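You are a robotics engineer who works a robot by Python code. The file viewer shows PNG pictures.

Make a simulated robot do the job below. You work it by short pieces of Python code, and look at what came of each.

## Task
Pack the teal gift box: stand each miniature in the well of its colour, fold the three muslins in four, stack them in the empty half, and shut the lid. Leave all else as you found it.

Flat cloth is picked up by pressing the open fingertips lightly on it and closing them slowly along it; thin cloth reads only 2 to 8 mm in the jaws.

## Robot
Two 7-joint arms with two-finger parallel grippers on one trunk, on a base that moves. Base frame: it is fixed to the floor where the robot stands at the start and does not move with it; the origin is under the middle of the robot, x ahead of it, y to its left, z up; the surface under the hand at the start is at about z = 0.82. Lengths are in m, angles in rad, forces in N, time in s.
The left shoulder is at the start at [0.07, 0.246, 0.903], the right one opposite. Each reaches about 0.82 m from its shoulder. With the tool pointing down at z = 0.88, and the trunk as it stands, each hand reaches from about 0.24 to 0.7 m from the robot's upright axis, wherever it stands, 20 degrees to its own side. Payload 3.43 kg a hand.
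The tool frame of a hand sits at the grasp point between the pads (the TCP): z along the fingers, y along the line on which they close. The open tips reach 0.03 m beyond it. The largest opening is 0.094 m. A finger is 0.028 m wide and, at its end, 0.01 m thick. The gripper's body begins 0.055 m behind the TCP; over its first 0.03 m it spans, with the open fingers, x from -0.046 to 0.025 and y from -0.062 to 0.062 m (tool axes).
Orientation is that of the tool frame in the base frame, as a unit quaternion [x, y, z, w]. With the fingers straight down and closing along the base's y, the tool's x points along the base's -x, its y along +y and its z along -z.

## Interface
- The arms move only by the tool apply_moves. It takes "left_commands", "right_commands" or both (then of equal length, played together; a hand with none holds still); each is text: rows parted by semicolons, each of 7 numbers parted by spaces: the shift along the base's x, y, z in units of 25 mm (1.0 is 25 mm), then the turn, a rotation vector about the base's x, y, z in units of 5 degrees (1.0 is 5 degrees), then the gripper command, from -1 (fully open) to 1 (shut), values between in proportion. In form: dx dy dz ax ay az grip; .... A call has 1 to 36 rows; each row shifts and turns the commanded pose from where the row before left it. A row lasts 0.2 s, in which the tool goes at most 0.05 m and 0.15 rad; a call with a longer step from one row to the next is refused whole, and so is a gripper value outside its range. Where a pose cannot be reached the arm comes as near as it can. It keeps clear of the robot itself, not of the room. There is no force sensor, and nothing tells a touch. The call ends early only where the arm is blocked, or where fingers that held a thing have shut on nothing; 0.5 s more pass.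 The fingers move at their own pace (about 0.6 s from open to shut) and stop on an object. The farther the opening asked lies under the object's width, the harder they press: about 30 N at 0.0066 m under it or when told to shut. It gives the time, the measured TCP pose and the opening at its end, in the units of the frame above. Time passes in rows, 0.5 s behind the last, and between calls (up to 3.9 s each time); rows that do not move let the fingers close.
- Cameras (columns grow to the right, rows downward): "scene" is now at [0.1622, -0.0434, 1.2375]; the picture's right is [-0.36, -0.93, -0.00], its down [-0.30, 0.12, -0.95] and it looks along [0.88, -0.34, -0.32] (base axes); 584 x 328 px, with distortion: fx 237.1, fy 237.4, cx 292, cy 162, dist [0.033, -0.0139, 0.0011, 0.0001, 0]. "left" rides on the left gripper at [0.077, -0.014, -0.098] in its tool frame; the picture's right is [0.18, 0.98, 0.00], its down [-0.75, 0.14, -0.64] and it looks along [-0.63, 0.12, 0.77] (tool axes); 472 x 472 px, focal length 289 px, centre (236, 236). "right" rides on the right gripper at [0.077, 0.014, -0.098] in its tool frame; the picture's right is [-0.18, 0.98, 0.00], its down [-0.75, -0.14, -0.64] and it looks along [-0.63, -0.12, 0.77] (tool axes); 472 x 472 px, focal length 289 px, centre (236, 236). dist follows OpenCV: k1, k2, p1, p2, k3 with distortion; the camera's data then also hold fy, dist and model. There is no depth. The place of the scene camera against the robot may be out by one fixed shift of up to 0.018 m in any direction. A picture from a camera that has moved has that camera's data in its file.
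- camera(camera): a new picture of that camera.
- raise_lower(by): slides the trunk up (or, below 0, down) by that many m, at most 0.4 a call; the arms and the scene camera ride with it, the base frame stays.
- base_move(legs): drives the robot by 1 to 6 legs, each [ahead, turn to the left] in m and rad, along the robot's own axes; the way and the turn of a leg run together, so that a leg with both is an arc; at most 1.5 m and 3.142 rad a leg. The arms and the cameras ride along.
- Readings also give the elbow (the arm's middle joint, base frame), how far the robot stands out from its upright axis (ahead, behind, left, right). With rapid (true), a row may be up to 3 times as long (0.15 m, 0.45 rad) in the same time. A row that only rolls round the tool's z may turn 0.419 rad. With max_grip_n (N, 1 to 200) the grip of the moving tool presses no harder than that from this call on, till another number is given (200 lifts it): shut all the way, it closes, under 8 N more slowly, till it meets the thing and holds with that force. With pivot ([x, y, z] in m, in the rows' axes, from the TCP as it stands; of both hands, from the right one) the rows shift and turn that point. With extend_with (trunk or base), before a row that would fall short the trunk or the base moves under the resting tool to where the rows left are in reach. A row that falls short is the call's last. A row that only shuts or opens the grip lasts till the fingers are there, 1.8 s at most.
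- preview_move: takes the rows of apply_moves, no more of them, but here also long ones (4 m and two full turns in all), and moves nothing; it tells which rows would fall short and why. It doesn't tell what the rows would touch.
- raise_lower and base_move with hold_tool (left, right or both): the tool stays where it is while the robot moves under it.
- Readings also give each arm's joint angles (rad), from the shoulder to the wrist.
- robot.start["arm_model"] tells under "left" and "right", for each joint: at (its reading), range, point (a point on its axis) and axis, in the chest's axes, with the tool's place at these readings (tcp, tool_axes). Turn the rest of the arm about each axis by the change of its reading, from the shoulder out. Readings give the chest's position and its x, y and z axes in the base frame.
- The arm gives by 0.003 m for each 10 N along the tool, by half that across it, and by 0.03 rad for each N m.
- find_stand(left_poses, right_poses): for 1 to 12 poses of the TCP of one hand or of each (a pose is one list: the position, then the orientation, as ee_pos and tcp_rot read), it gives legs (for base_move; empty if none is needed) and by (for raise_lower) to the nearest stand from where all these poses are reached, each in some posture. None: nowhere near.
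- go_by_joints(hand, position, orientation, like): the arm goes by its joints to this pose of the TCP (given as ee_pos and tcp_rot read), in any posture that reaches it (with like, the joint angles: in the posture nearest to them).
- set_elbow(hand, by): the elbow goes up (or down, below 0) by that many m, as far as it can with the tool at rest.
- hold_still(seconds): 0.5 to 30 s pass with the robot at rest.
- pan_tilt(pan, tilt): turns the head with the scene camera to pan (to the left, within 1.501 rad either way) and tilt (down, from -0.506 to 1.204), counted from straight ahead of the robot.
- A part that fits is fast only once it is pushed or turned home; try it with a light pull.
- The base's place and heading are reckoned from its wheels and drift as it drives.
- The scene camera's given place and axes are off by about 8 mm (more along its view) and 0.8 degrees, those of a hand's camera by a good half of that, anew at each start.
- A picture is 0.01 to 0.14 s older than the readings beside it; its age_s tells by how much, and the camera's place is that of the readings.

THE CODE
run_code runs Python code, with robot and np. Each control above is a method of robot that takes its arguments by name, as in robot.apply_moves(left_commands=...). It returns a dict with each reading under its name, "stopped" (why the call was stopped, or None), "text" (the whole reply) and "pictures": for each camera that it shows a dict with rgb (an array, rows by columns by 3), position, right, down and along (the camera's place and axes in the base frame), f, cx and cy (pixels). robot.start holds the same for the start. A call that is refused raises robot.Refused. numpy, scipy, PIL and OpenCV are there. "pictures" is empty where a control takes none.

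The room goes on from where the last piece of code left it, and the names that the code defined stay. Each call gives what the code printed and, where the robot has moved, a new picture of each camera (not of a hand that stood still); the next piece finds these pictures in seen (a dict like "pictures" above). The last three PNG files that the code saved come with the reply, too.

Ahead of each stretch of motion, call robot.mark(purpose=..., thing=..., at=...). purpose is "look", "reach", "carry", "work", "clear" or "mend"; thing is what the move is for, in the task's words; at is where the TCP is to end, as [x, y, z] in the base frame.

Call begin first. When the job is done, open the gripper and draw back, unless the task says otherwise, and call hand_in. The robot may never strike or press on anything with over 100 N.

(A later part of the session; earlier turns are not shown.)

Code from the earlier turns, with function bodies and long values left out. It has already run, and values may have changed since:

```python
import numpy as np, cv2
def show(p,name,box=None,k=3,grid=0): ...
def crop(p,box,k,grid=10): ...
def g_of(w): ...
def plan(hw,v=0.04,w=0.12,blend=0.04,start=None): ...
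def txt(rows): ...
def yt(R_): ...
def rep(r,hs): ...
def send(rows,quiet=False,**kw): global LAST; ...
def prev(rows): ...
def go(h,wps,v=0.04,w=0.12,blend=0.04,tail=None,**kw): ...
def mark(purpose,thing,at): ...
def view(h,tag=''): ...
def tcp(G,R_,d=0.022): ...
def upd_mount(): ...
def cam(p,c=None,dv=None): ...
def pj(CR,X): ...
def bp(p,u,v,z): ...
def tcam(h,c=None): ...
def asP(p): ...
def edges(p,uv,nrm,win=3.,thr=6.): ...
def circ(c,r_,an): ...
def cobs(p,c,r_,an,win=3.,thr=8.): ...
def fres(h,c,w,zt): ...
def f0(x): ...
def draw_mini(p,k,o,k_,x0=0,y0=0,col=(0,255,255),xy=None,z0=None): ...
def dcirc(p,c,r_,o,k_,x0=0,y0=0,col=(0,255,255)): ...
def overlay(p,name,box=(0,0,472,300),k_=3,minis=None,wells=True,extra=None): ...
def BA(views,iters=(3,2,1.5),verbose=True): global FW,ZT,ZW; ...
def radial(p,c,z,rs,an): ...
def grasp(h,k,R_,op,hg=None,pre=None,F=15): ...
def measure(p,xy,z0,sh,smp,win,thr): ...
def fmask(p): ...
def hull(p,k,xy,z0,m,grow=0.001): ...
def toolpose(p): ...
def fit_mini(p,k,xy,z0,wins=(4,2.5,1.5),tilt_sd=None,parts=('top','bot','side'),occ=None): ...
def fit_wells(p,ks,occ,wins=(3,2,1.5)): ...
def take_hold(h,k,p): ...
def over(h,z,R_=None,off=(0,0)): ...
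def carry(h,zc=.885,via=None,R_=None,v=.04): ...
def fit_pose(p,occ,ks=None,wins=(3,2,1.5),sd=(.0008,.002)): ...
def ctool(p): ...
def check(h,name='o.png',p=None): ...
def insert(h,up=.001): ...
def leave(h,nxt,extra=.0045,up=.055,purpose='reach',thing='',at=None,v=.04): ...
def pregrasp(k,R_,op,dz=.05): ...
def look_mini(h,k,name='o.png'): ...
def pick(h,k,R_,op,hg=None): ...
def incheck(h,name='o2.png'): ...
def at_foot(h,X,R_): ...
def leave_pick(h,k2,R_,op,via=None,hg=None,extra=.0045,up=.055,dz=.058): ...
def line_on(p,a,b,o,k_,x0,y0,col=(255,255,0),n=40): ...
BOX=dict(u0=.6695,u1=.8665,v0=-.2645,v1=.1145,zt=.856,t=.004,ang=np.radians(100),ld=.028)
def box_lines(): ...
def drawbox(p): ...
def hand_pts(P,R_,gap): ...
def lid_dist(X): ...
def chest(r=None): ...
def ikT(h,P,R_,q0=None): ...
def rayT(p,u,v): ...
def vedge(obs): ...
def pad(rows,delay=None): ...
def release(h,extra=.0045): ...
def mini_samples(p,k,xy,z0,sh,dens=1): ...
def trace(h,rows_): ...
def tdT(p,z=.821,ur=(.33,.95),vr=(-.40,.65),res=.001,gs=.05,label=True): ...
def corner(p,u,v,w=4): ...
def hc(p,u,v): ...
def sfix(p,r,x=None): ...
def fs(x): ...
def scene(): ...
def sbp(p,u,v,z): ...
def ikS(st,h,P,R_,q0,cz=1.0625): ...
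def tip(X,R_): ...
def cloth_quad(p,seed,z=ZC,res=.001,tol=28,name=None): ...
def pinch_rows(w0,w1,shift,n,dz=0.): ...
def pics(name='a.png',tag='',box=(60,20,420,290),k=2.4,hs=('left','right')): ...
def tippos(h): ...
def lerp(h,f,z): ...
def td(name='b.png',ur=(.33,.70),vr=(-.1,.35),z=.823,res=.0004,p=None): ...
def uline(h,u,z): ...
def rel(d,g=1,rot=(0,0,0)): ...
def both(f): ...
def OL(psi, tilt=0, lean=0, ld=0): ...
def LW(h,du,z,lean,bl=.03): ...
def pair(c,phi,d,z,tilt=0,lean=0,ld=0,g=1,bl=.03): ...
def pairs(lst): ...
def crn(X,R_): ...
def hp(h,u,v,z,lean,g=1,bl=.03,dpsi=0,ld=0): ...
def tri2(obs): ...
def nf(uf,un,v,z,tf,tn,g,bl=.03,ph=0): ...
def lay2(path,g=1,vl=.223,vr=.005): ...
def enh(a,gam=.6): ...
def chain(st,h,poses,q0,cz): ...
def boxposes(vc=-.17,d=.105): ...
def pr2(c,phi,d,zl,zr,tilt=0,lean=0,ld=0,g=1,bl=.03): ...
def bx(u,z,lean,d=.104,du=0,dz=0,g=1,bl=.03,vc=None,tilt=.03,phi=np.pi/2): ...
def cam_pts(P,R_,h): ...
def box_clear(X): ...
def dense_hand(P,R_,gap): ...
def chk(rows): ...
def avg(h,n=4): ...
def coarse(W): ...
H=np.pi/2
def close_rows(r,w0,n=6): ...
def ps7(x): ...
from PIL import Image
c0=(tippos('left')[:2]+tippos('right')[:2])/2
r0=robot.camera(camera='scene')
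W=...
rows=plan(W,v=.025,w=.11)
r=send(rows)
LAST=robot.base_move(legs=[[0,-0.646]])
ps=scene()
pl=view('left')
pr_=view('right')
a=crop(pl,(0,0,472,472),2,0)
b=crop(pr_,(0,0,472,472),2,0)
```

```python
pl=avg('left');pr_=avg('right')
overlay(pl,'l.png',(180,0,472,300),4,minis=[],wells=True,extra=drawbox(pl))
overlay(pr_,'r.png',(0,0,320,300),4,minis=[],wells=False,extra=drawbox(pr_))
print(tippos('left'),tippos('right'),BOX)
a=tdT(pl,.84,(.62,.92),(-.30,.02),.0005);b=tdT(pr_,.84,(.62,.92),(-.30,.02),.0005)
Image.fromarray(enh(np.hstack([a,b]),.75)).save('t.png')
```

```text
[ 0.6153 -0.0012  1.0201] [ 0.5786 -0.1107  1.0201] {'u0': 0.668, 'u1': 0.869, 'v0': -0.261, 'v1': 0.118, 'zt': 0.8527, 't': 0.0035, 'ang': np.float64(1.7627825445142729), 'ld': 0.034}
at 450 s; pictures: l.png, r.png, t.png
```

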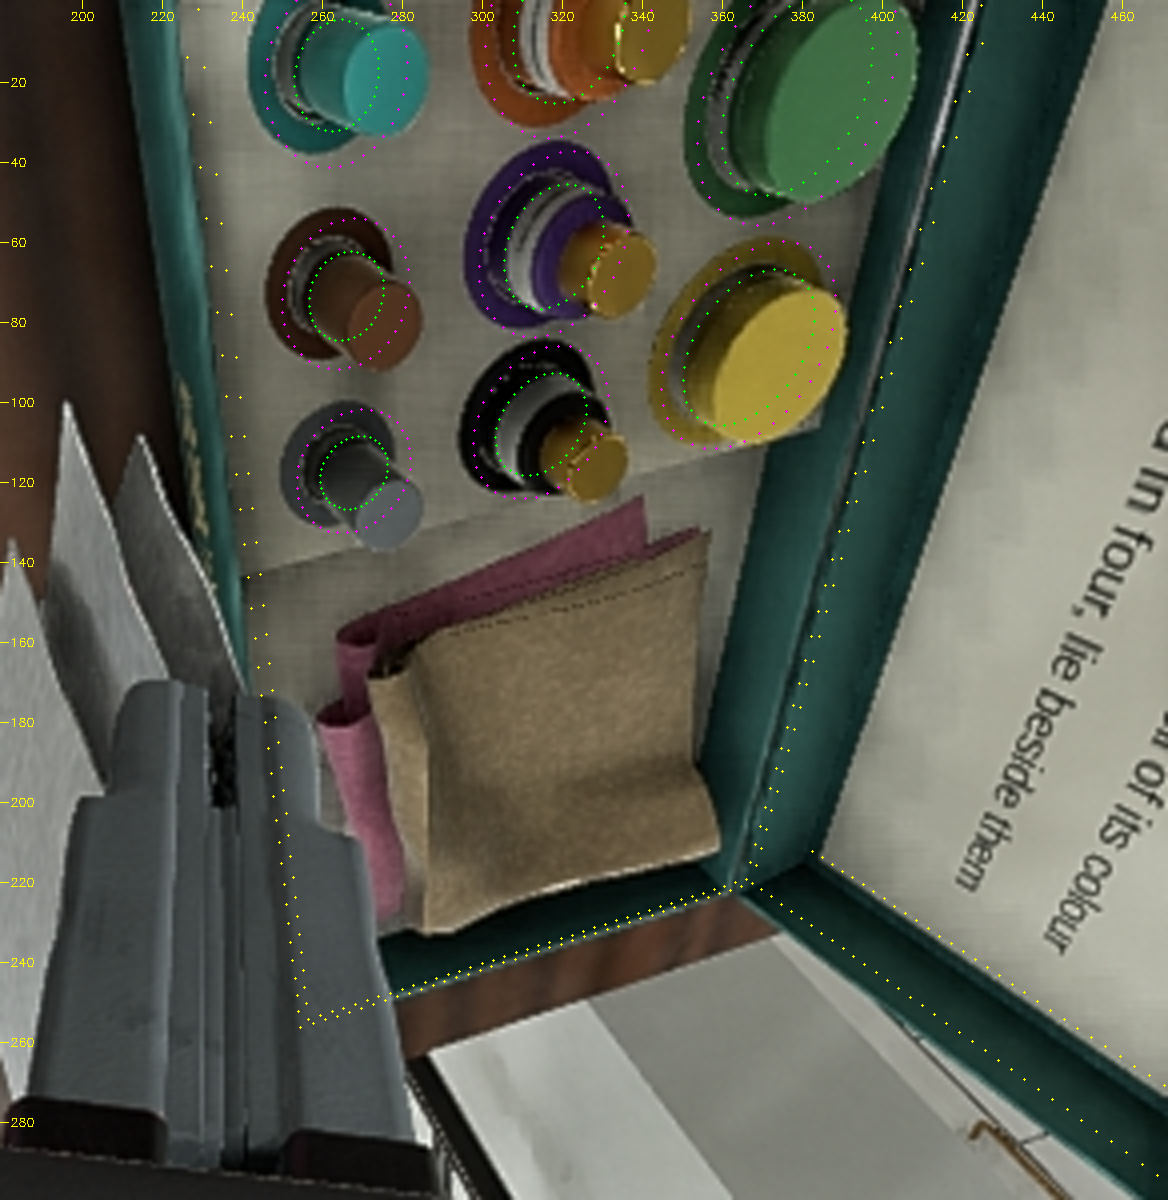

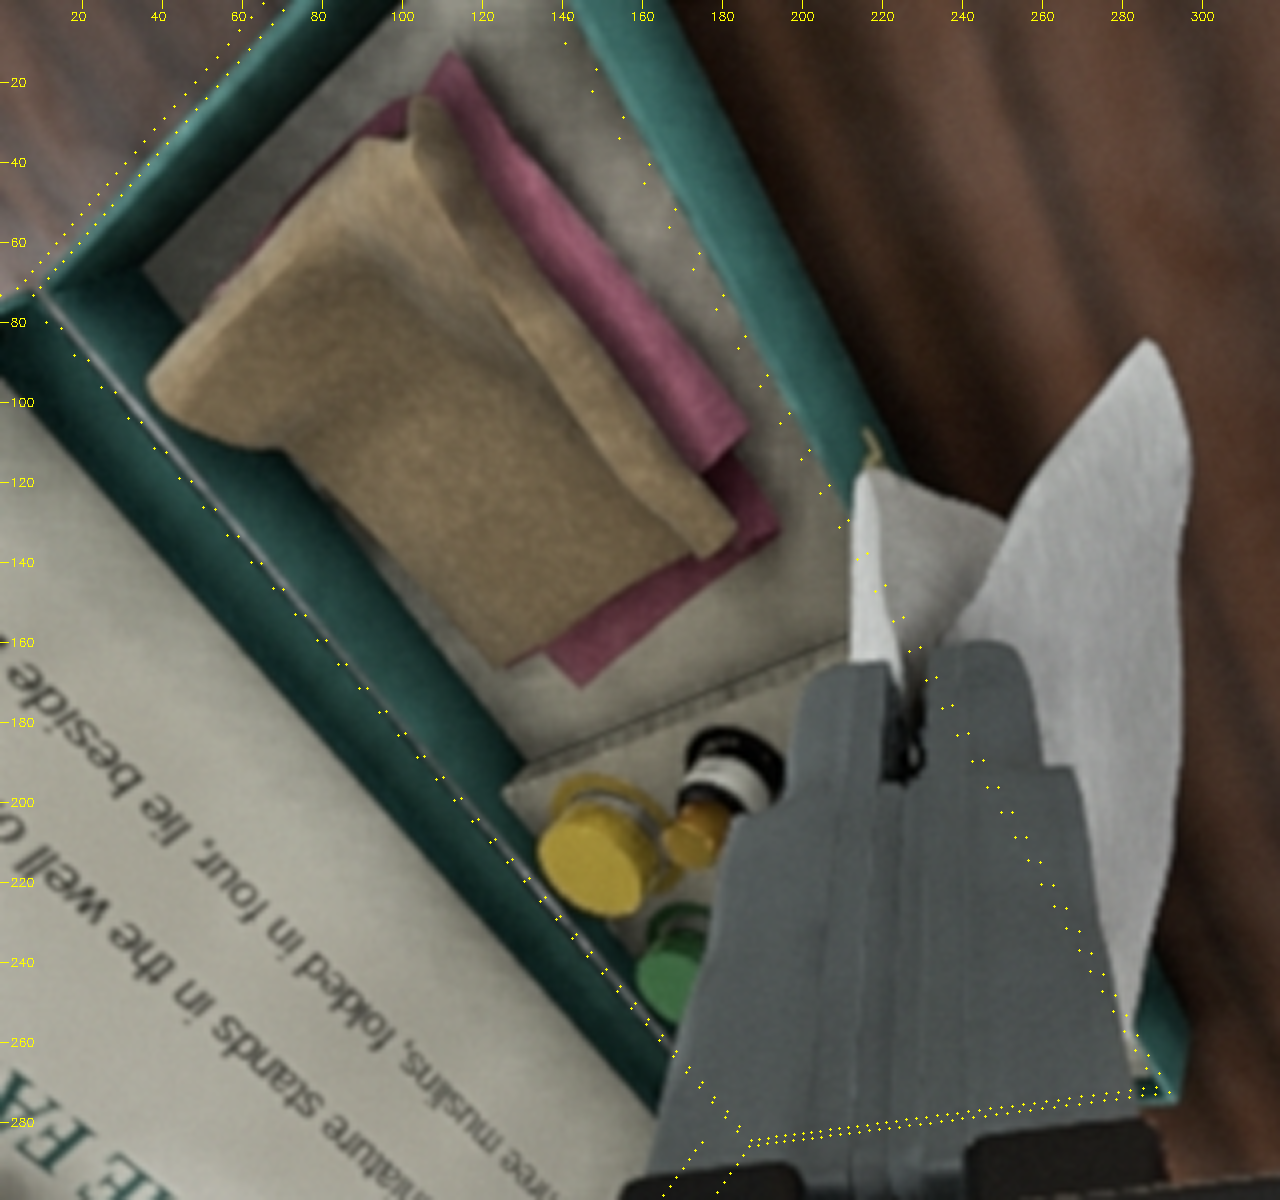

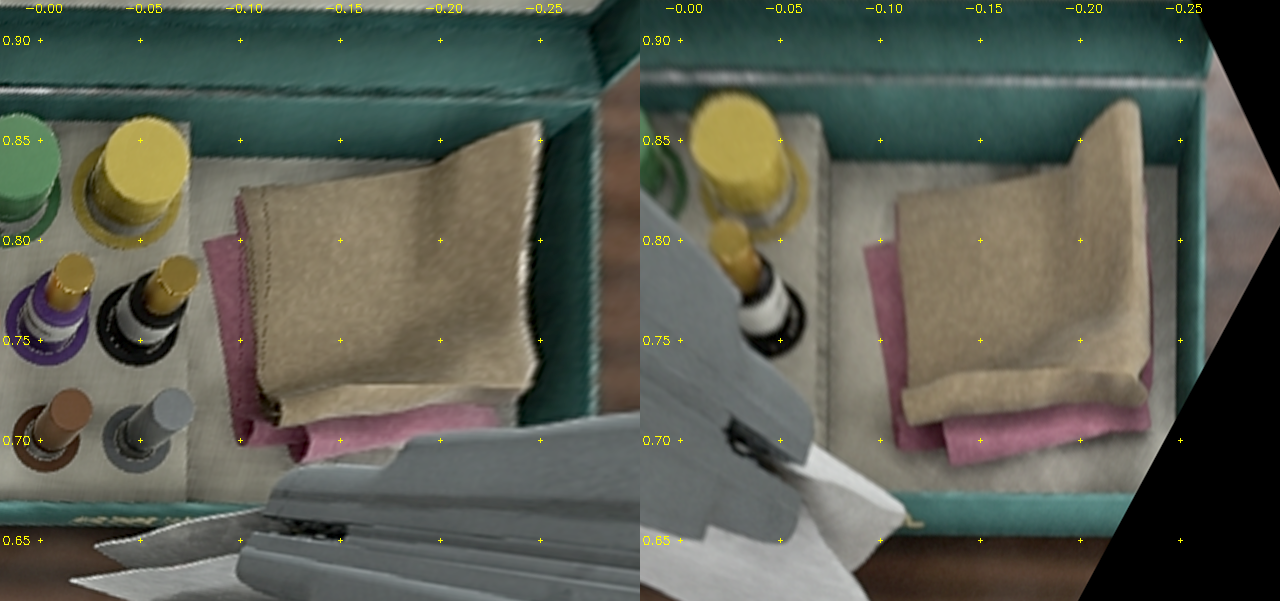

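```python
ps=scene();show(ps,'s.png',(240,160,330,225),12,10)
# stack points from the two hand cameras
print('tan lip far',tri2([(pl,(359.5,212)),(pr_,(36.5,95))]))
print('tan far left',tri2([(pl,(356.5,132)),(pr_,(125,166))]))
print('tan near left',tri2([(pl,(272,169)),(pr_,(184,131))]))
print('tan near right',tri2([(pl,(286,232)),(pr_,(104,23))]))
print('pink far left',tri2([(pl,(340,123)),(pr_,(145,171))]))
print('hinge right',tri2([(pl,(362,222)),(pr_,(10,72))]))
print('insert corner',tri2([(pl,(384,107)),(pr_,(125.5,198))]))
```

```text
tan lip far (array([ 0.8392, -0.2232,  0.8627]), [0.0004, 0.0004])
tan far left (array([ 0.8339, -0.1066,  0.8275]), [0.0008, 0.0008])
tan near left (array([ 0.7054, -0.1153,  0.8444]), [0.0006, 0.0006])
tan near right (array([ 0.7217, -0.2337,  0.8448]), [0.0033, 0.0033])
pink far left (array([ 0.8085, -0.0887,  0.8261]), [0.0, 0.0])
hinge right (array([ 0.8542, -0.255 ,  0.8577]), [0.0002, 0.0002])
insert corner (array([ 0.8511, -0.0706,  0.8482]), [0.0003, 0.0003])
at 450 s; pictures: s.png
```

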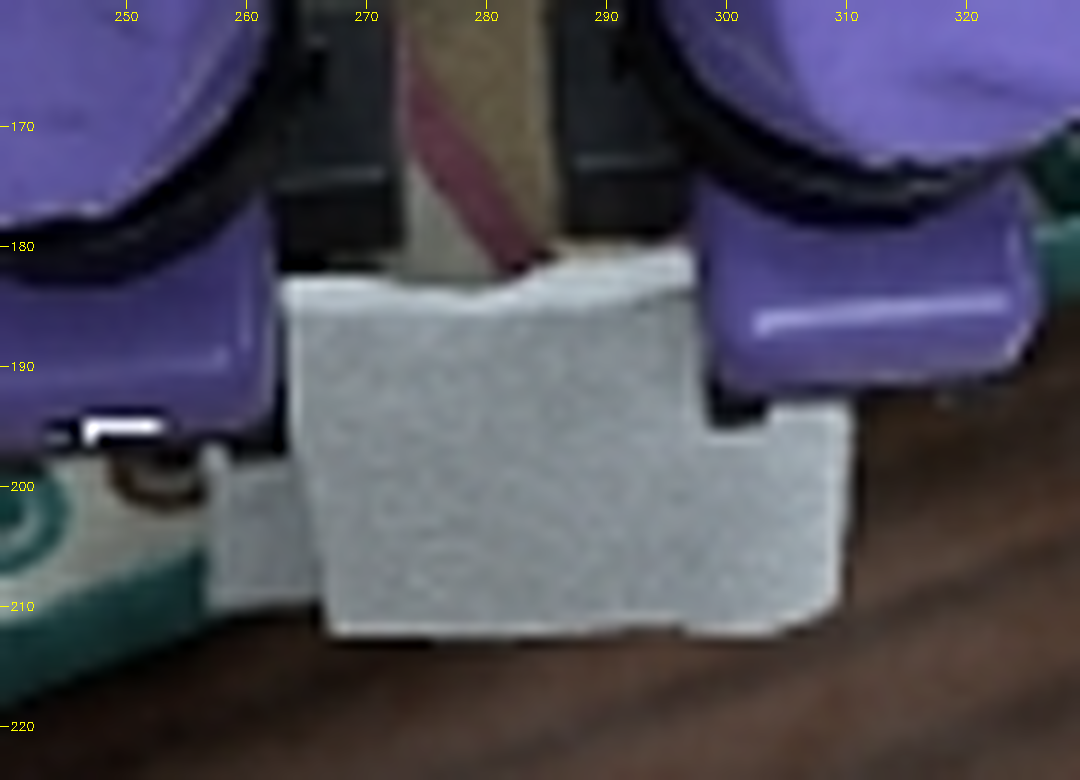

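```python
print('inner near left',tri2([(pl,(196,100)),(ps,(257,210))]))
print('outer near left',tri2([(pl,(182.5,134)),(ps,(267,212.3))]))
print('near right',tri2([(pr_,(287,84)),(ps,(309,210))]))
print('far right @.915',bp(pr_,217,116,.915),'far left',bp(pl,214,108,.915))
print('hinge check',pj(cam(pl),np.array([[.869,-.261,.853]])),pj(cam(pr_),np.array([[.869,-.261,.853]])))
for z in(.853,):
    print('L hinge',bp(pl,362,222,z),bp(pl,421,5,z),'R hinge',bp(pr_,10,72,z),bp(pr_,167,263,z))
    print('L front',bp(pl,222,5,z),bp(pl,240,143,z),'R front',bp(pr_,146,2,z),bp(pr_,212,130,z))
```

```text
inner near left (array([0.622 , 0.0074, 0.9022]), [0.0004, 0.0004])
outer near left (array([ 0.6043, -0.0155,  0.9032]), [0.001, 0.001])
near right (array([ 0.5661, -0.1217,  0.9005]), [0.0015, 0.0015])
far right @.915 [ 0.6223 -0.1253  0.915 ] far left [0.6331 0.0027 0.915 ]
hinge check [[367.6545 220.3906]] [[ 3.6508 71.7964]]
L hinge [ 0.8583 -0.2605  0.853 ] [0.862 0.026 0.853] R hinge [ 0.8605 -0.2567  0.853 ] [0.8692 0.0576 0.853 ]
L front [0.6652 0.0562 0.853 ] [ 0.6663 -0.0651  0.853 ] R front [ 0.663  -0.2211  0.853 ] [ 0.6678 -0.105   0.853 ]
at 450 s; pictures: none, as the robot has not moved
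```

```python
BOX['u0']=.665;BOX['u1']=.866
D=.114;vc=-.163
W1=pairs([pair((.675,vc+.005),H-.04,D,1.015,.03,.38,-.05,1,.04),bx(.832,1.003,.6,D,vc=vc),bx(.856,.983,.62,D,vc=vc),bx(.857,.964,.62,D,vc=vc)])
rows=plan(W1,v=.022,w=.1)
print(len(rows['left']),prev(rows)[:600]);chk(rows)
Wall=pairs([pair((.675,vc+.005),H-.04,D,1.015,.03,.38,-.05,1,.04),bx(.832,1.003,.6,D,vc=vc),bx(.856,.983,.62,D,vc=vc),bx(.857,.964,.62,D,vc=vc),bx(.811,.944,.62,D,vc=vc),bx(.762,.906,.64,D,vc=vc),bx(.722,.857,.68,D,vc=vc)])
print(prev(coarse(Wall))[:600]);chk(plan(Wall,v=.022,w=.1))
```

```text
18 every row is in reach
left rows 18 zmin 0.9570 lid 0.0219 front/back/right/minis [0.1568 0.1053 0.173  0.0786]
right rows 18 zmin 0.9570 lid 0.0219 front/back/right/minis [0.1563 0.1053 0.1069 0.1544]
every row is in reach
left rows 26 zmin 0.8494 lid 0.0260 front/back/right/minis [0.0218 0.1014 0.1207 0.0186]
right rows 26 zmin 0.8494 lid 0.0260 front/back/right/minis [0.0218 0.1014 0.0233 0.1125]
at 450 s; pictures: scene
```

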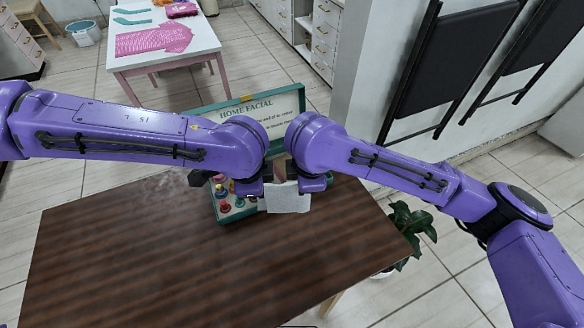

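```python
mark('carry','white muslin',W1['left'][-1][0])
r=send(rows)
ps=scene();pl=avg('left');pr_=avg('right')
show(ps,'s.png',(200,80,360,230),6)
Image.fromarray(np.hstack([pl['rgb'],pr_['rgb']])).resize((1888,944),Image.LANCZOS).save('h.png')
print(tippos('left'),tippos('right'))
```

```text
t 454.0 rows 18
  left [ 0.8396 -0.1047  0.9882] yaw/tilt/roll [-1.571  0.039  0.62 ] gap 0.0019 q [ 1.76  0.1   0.98  1.1  -1.45 -1.22  0.32] elb [0.61 0.19 1.26]
  right [ 0.8398 -0.2205  0.9882] yaw/tilt/roll [ 1.571  0.037 -0.619] gap 0.0032 q [ 1.21  0.1   2.11  0.82 -1.92 -1.22 -1.04] elb [ 0.4  -0.26  1.13]
[ 0.857  -0.1057  0.9638] [ 0.8572 -0.2196  0.9638]
at 455 s; pictures: scene, right, left, s.png, h.png
```

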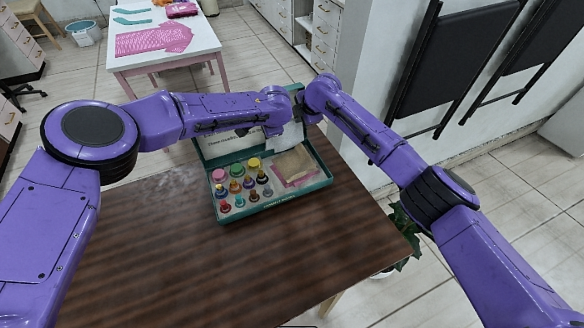

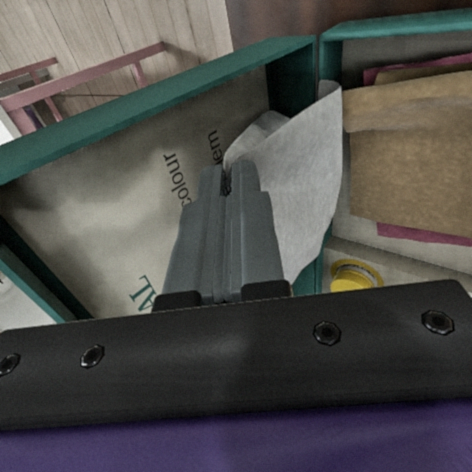

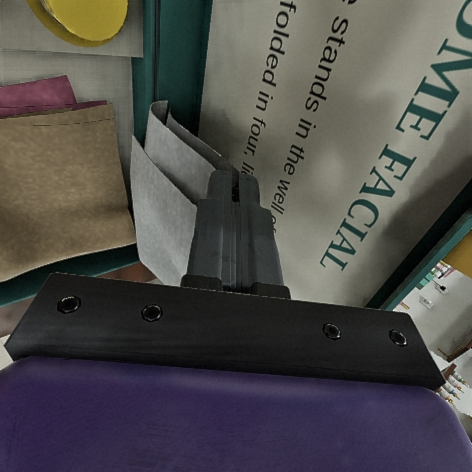

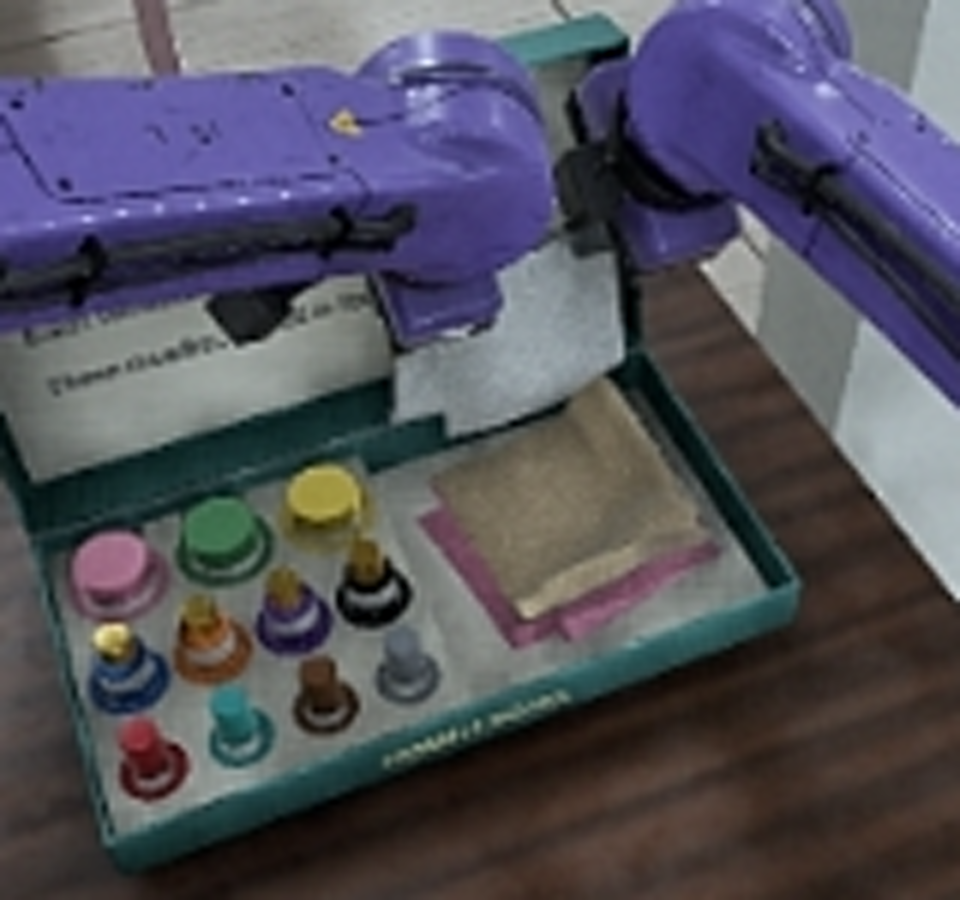

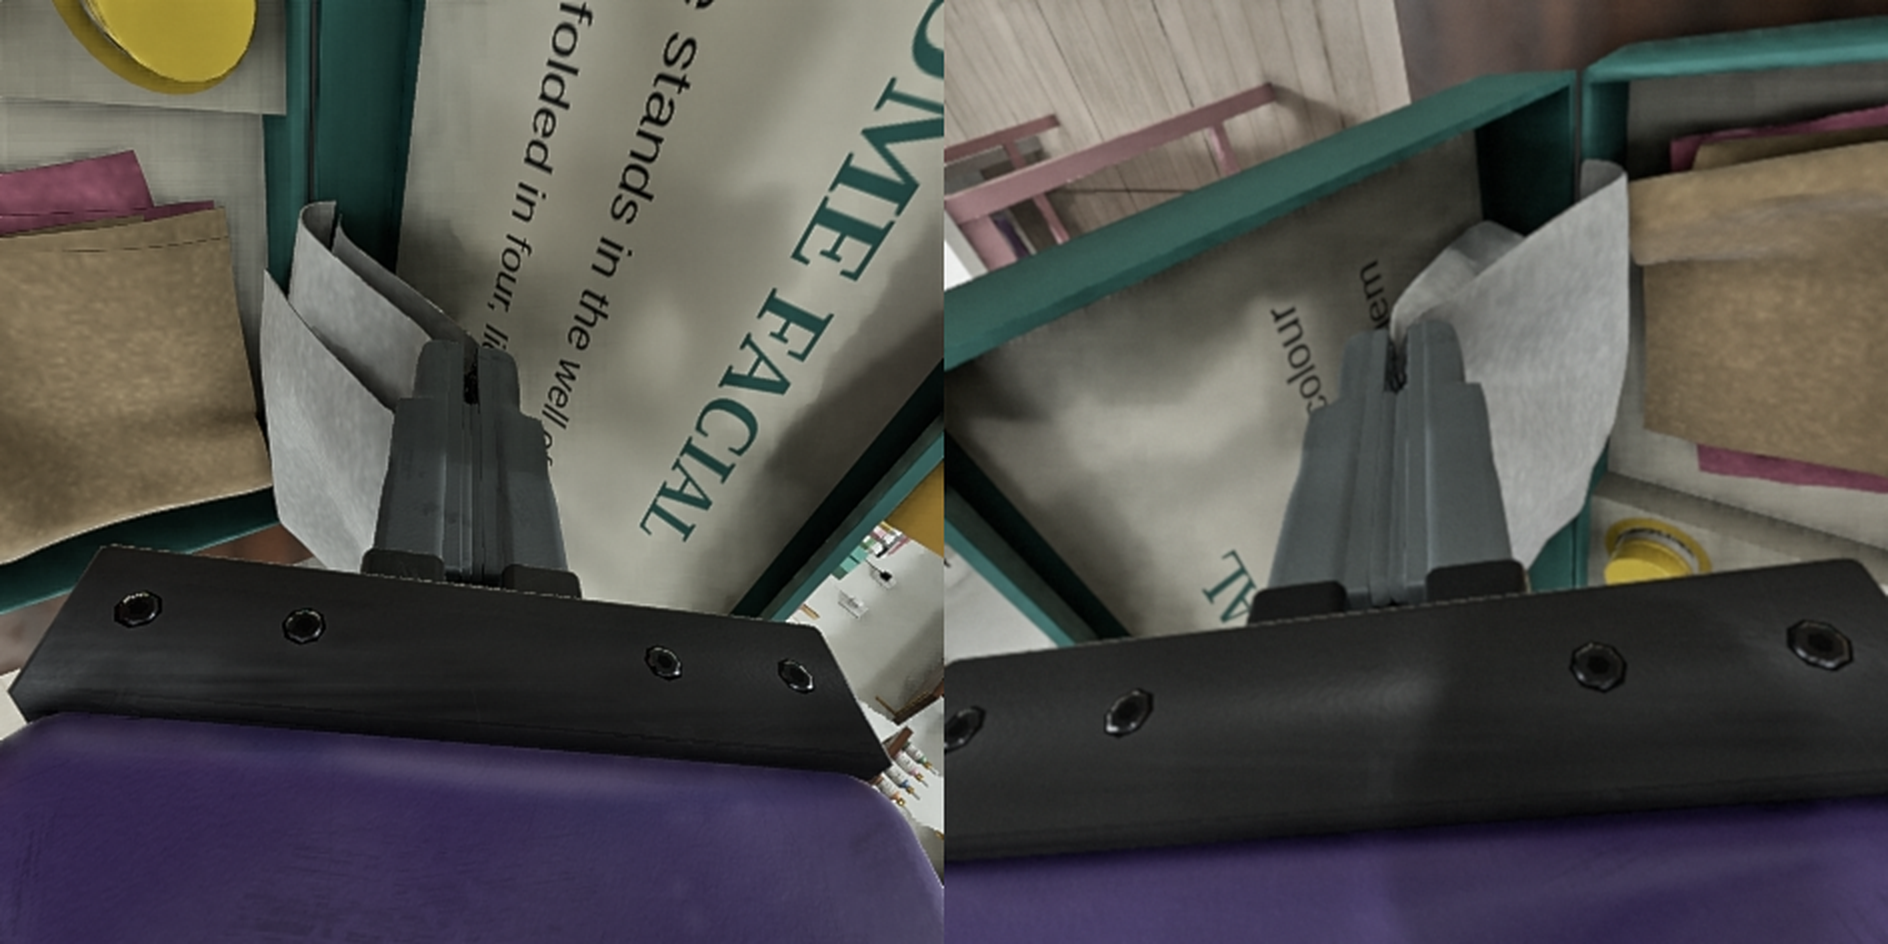

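```python
W2=pairs([bx(.811,.944,.62,D,vc=vc),bx(.762,.906,.64,D,vc=vc),bx(.738,.877,.66,D,vc=vc)])
rows=plan(W2,v=.014,w=.1)
print(len(rows['left']),prev(rows)[:600]);chk(rows)
mark('carry','white muslin',W2['left'][-1][0])
r=send(rows)
ps=scene();pl=avg('left');pr_=avg('right')
show(ps,'s.png',(200,80,360,230),6)
Image.fromarray(np.hstack([pl['rgb'],pr_['rgb']])).resize((1888,944),Image.LANCZOS).save('h.png')
print(tippos('left'),tippos('right'))
```

```text
13 every row is in reach
left rows 13 zmin 0.8696 lid 0.0261 front/back/right/minis [0.0473 0.1013 0.1244 0.0193]
right rows 13 zmin 0.8696 lid 0.0258 front/back/right/minis [0.0473 0.1013 0.029  0.115 ]
t 458.8 rows 13
  left [ 0.7197 -0.1047  0.9009] yaw/tilt/roll [-1.566  0.037  0.659] gap 0.0019 q [ 1.74  0.01  0.85  1.44 -1.65 -1.27  0.87] elb [0.6  0.17 1.25]
  right [ 0.7196 -0.2213  0.9008] yaw/tilt/roll [ 1.567  0.043 -0.657] gap 0.0032 q [ 0.86  0.51  2.06  1.51 -2.13 -1.17 -0.76] elb [ 0.29 -0.34  1.06]
[ 0.738  -0.1055  0.8772] [ 0.7379 -0.2204  0.8771]
at 459 s; pictures: scene, right, left, s.png, h.png
```

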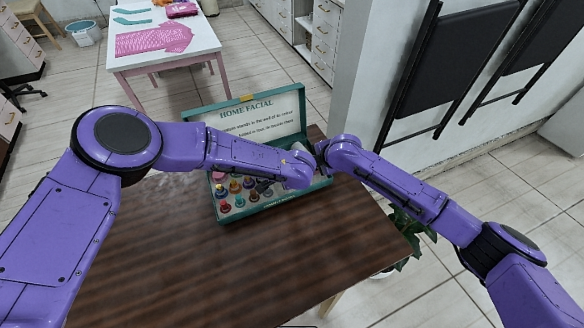

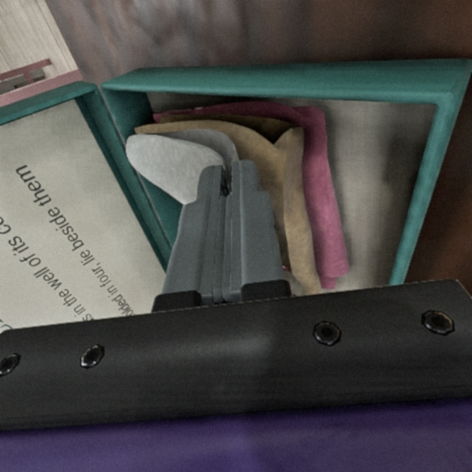

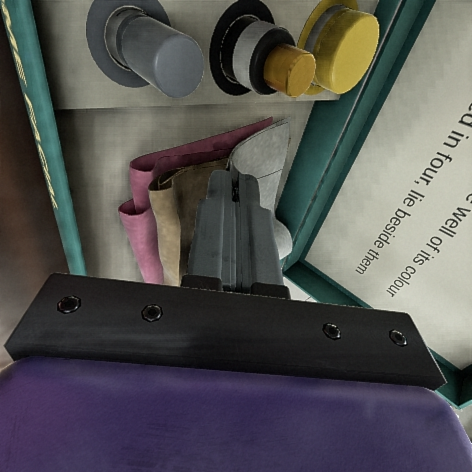

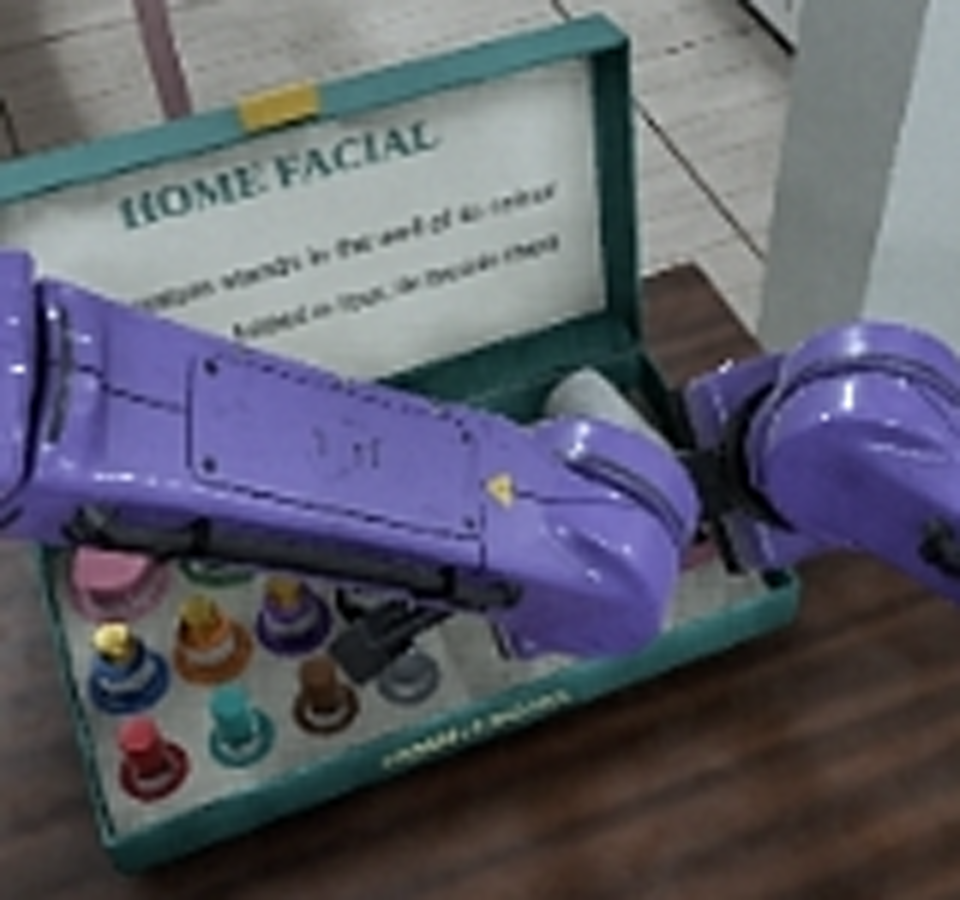

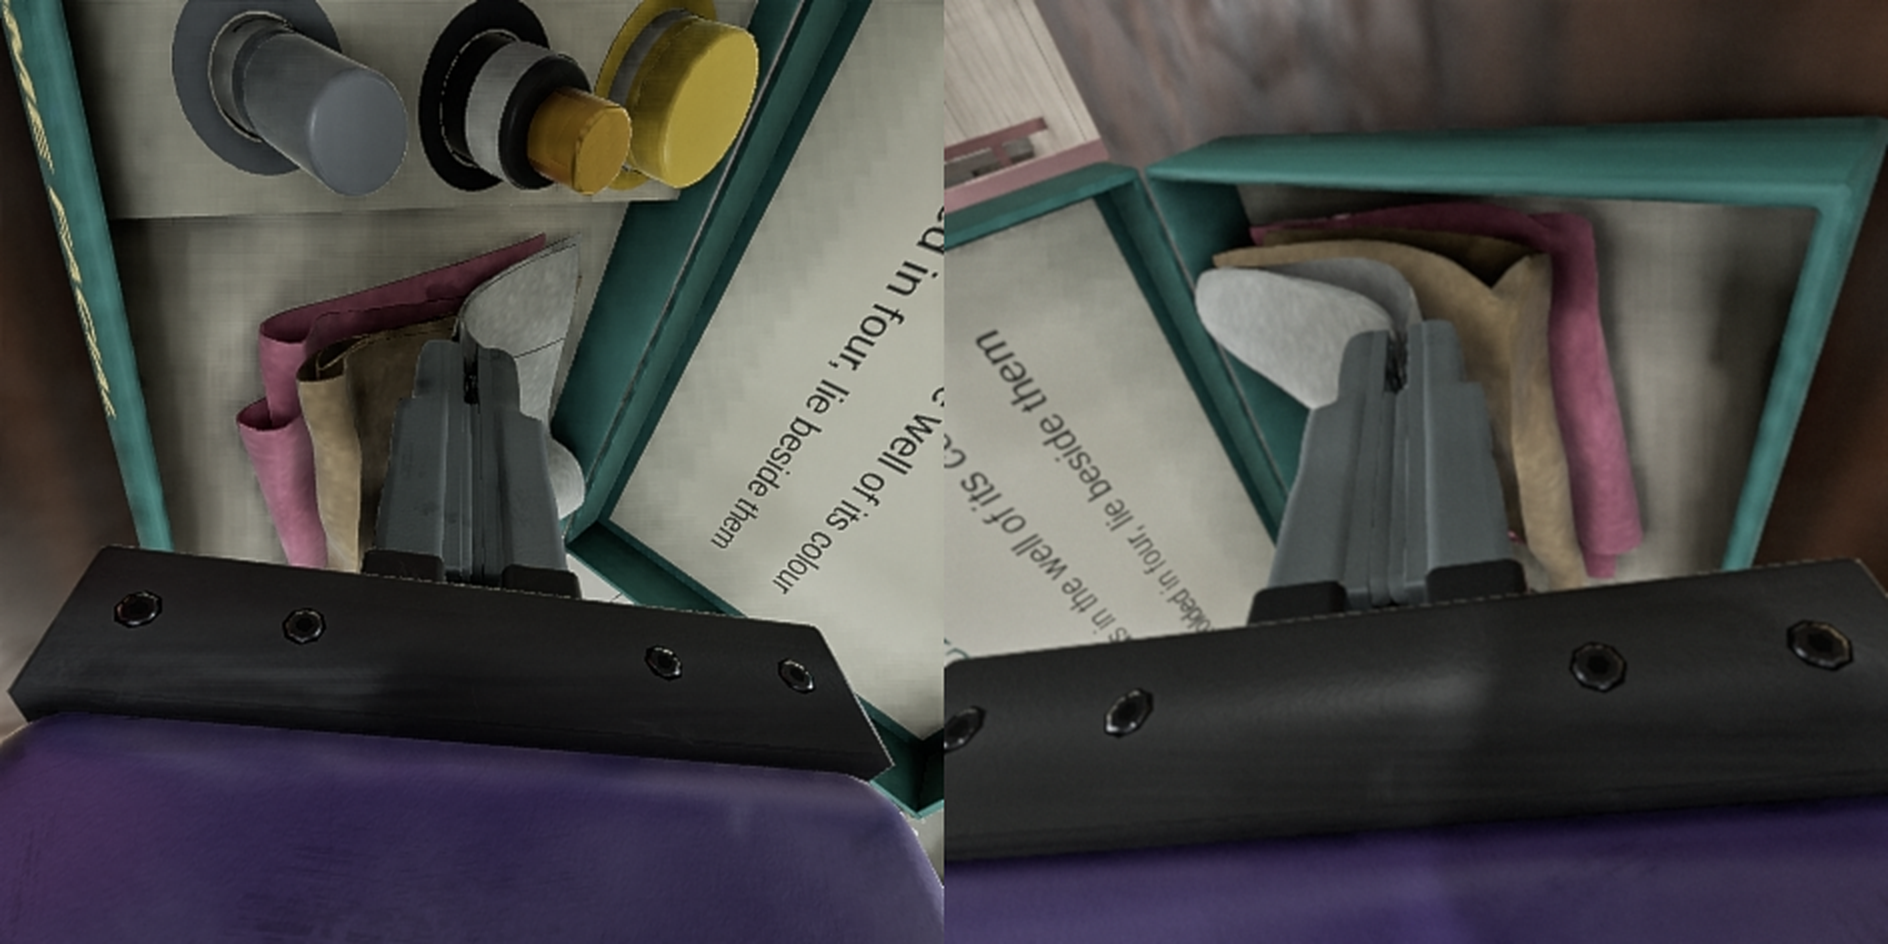

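```python
W3=pairs([bx(.722,.856,.68,D,vc=vc)])
rows=plan(W3,v=.01,w=.1)
print(len(rows['left']),prev(rows)[:600]);chk(rows)
mark('carry','white muslin',W3['left'][-1][0])
r=send(rows)
pl=avg('left');pr_=avg('right')
Image.fromarray(enh(np.hstack([crop(pl,(100,60,380,300),3,20),crop(pr_,(90,50,370,290),3,20)]),.8)).save('h.png')
print(tippos('left'),tippos('right'))
print('far left corner',[bp(pl,*uv,.828) for uv in [(290,117)]])
```

```text
5 every row is in reach
left rows 5 zmin 0.8484 lid 0.1239 front/back/right/minis [0.0212 0.1206 0.1204 0.0186]
right rows 5 zmin 0.8484 lid 0.1239 front/back/right/minis [0.0212 0.1206 0.0231 0.1122]
t 460.3 rows 5
  left [ 0.7033 -0.1055  0.8799] yaw/tilt/roll [-1.572  0.038  0.678] gap 0.0019 q [ 1.72 -0.03  0.81  1.45 -1.7  -1.27  0.95] elb [0.59 0.16 1.24]
  right [ 0.703  -0.2205  0.8794] yaw/tilt/roll [ 1.576  0.041 -0.683] gap 0.0032 q [ 0.78  0.55  2.06  1.56 -2.22 -1.1  -0.76] elb [ 0.27 -0.35  1.05]
[ 0.7221 -0.1064  0.8565] [ 0.7219 -0.2194  0.8561]
far left corner [array([ 0.7889, -0.0829,  0.828 ])]
at 460 s; pictures: scene, right, left, h.png
```

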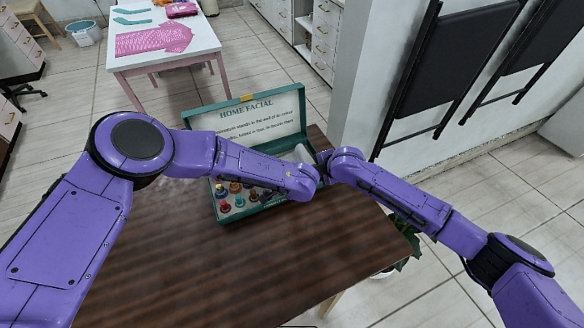

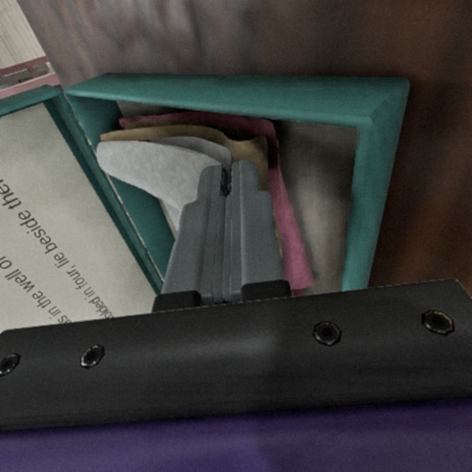

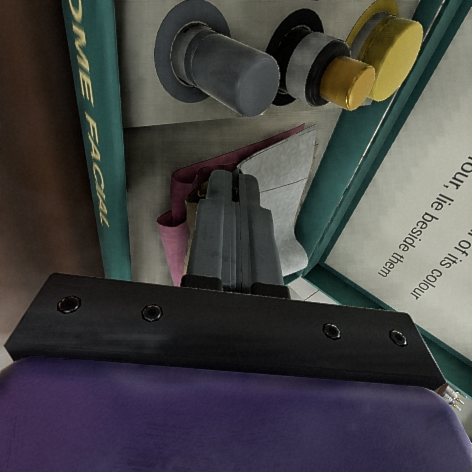

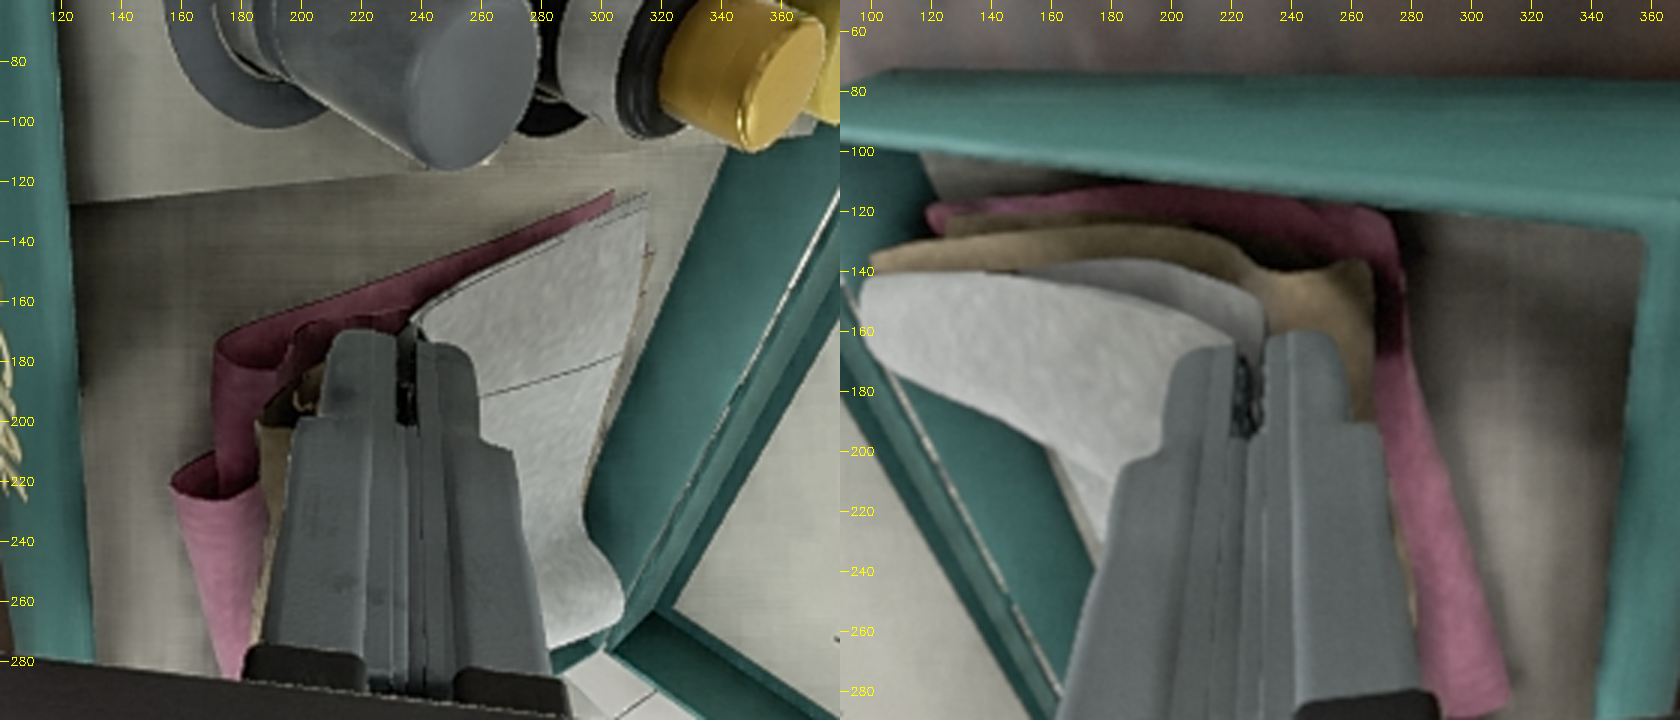

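```python
g15=g_of(.016)
W4=pairs([bx(.7195,.861,.68,D,vc=vc,g=g15)])
rows=plan(W4,v=.01,w=.1)
for h in rows:
    rows[h]=[rel([0,0,0],g15)]+[np.r_[x[:6],g15] for x in rows[h]]
st={h:(W4[h][-1][0],W4[h][-1][1]) for h in rows}
W5=pairs([bx(.696,.888,.68,D,vc=vc,g=g15),bx(.668,.935,.58,.125,vc=vc,g=g15)])
r2=plan(W5,v=.018,w=.1,start=st)
for h in rows: rows[h]+=[np.r_[x[:6],g15] for x in r2[h]]
print(len(rows['left']),prev(rows)[:600]);chk(rows)
mark('clear','white muslin',W5['left'][-1][0])
r=send(rows)
ps=scene();pl=avg('left');pr_=avg('right')
Image.fromarray(enh(np.hstack([crop(pl,(140,20,440,300),3,20),crop(pr_,(20,20,320,300),3,20)]),.8)).save('h.png')
a=tdT(pl,.845,(.62,.92),(-.30,.02),.0005);b=tdT(pr_,.845,(.62,.92),(-.30,.02),.0005)
Image.fromarray(enh(np.hstack([a,b]),.75)).save('t.png')
print(tippos('left'),tippos('right'))
```

```text
12 every row is in reach
left rows 12 zmin 0.8449 lid 0.1304 front/back/right/minis [0.0152 0.127  0.1203 0.0189]
right rows 12 zmin 0.8444 lid 0.1306 front/back/right/minis [0.0146 0.1271 0.0232 0.1123]
t 463.7 rows 12
  left [ 0.6514 -0.0993  0.9595] yaw/tilt/roll [-1.576  0.034  0.584] gap 0.016 q [ 1.91  0.06  0.95  1.7  -1.48 -1.4   0.96] elb [0.59 0.18 1.3 ]
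  right [ 0.652  -0.2262  0.9596] yaw/tilt/roll [ 1.574  0.023 -0.581] gap 0.0163 q [ 0.85  0.7   2.13  1.85 -1.94 -1.46 -0.59] elb [ 0.25 -0.38  1.08]
[ 0.6679 -0.1002  0.9345] [ 0.6684 -0.2256  0.9345]
at 464 s; pictures: scene, right, left, h.png, t.png
```

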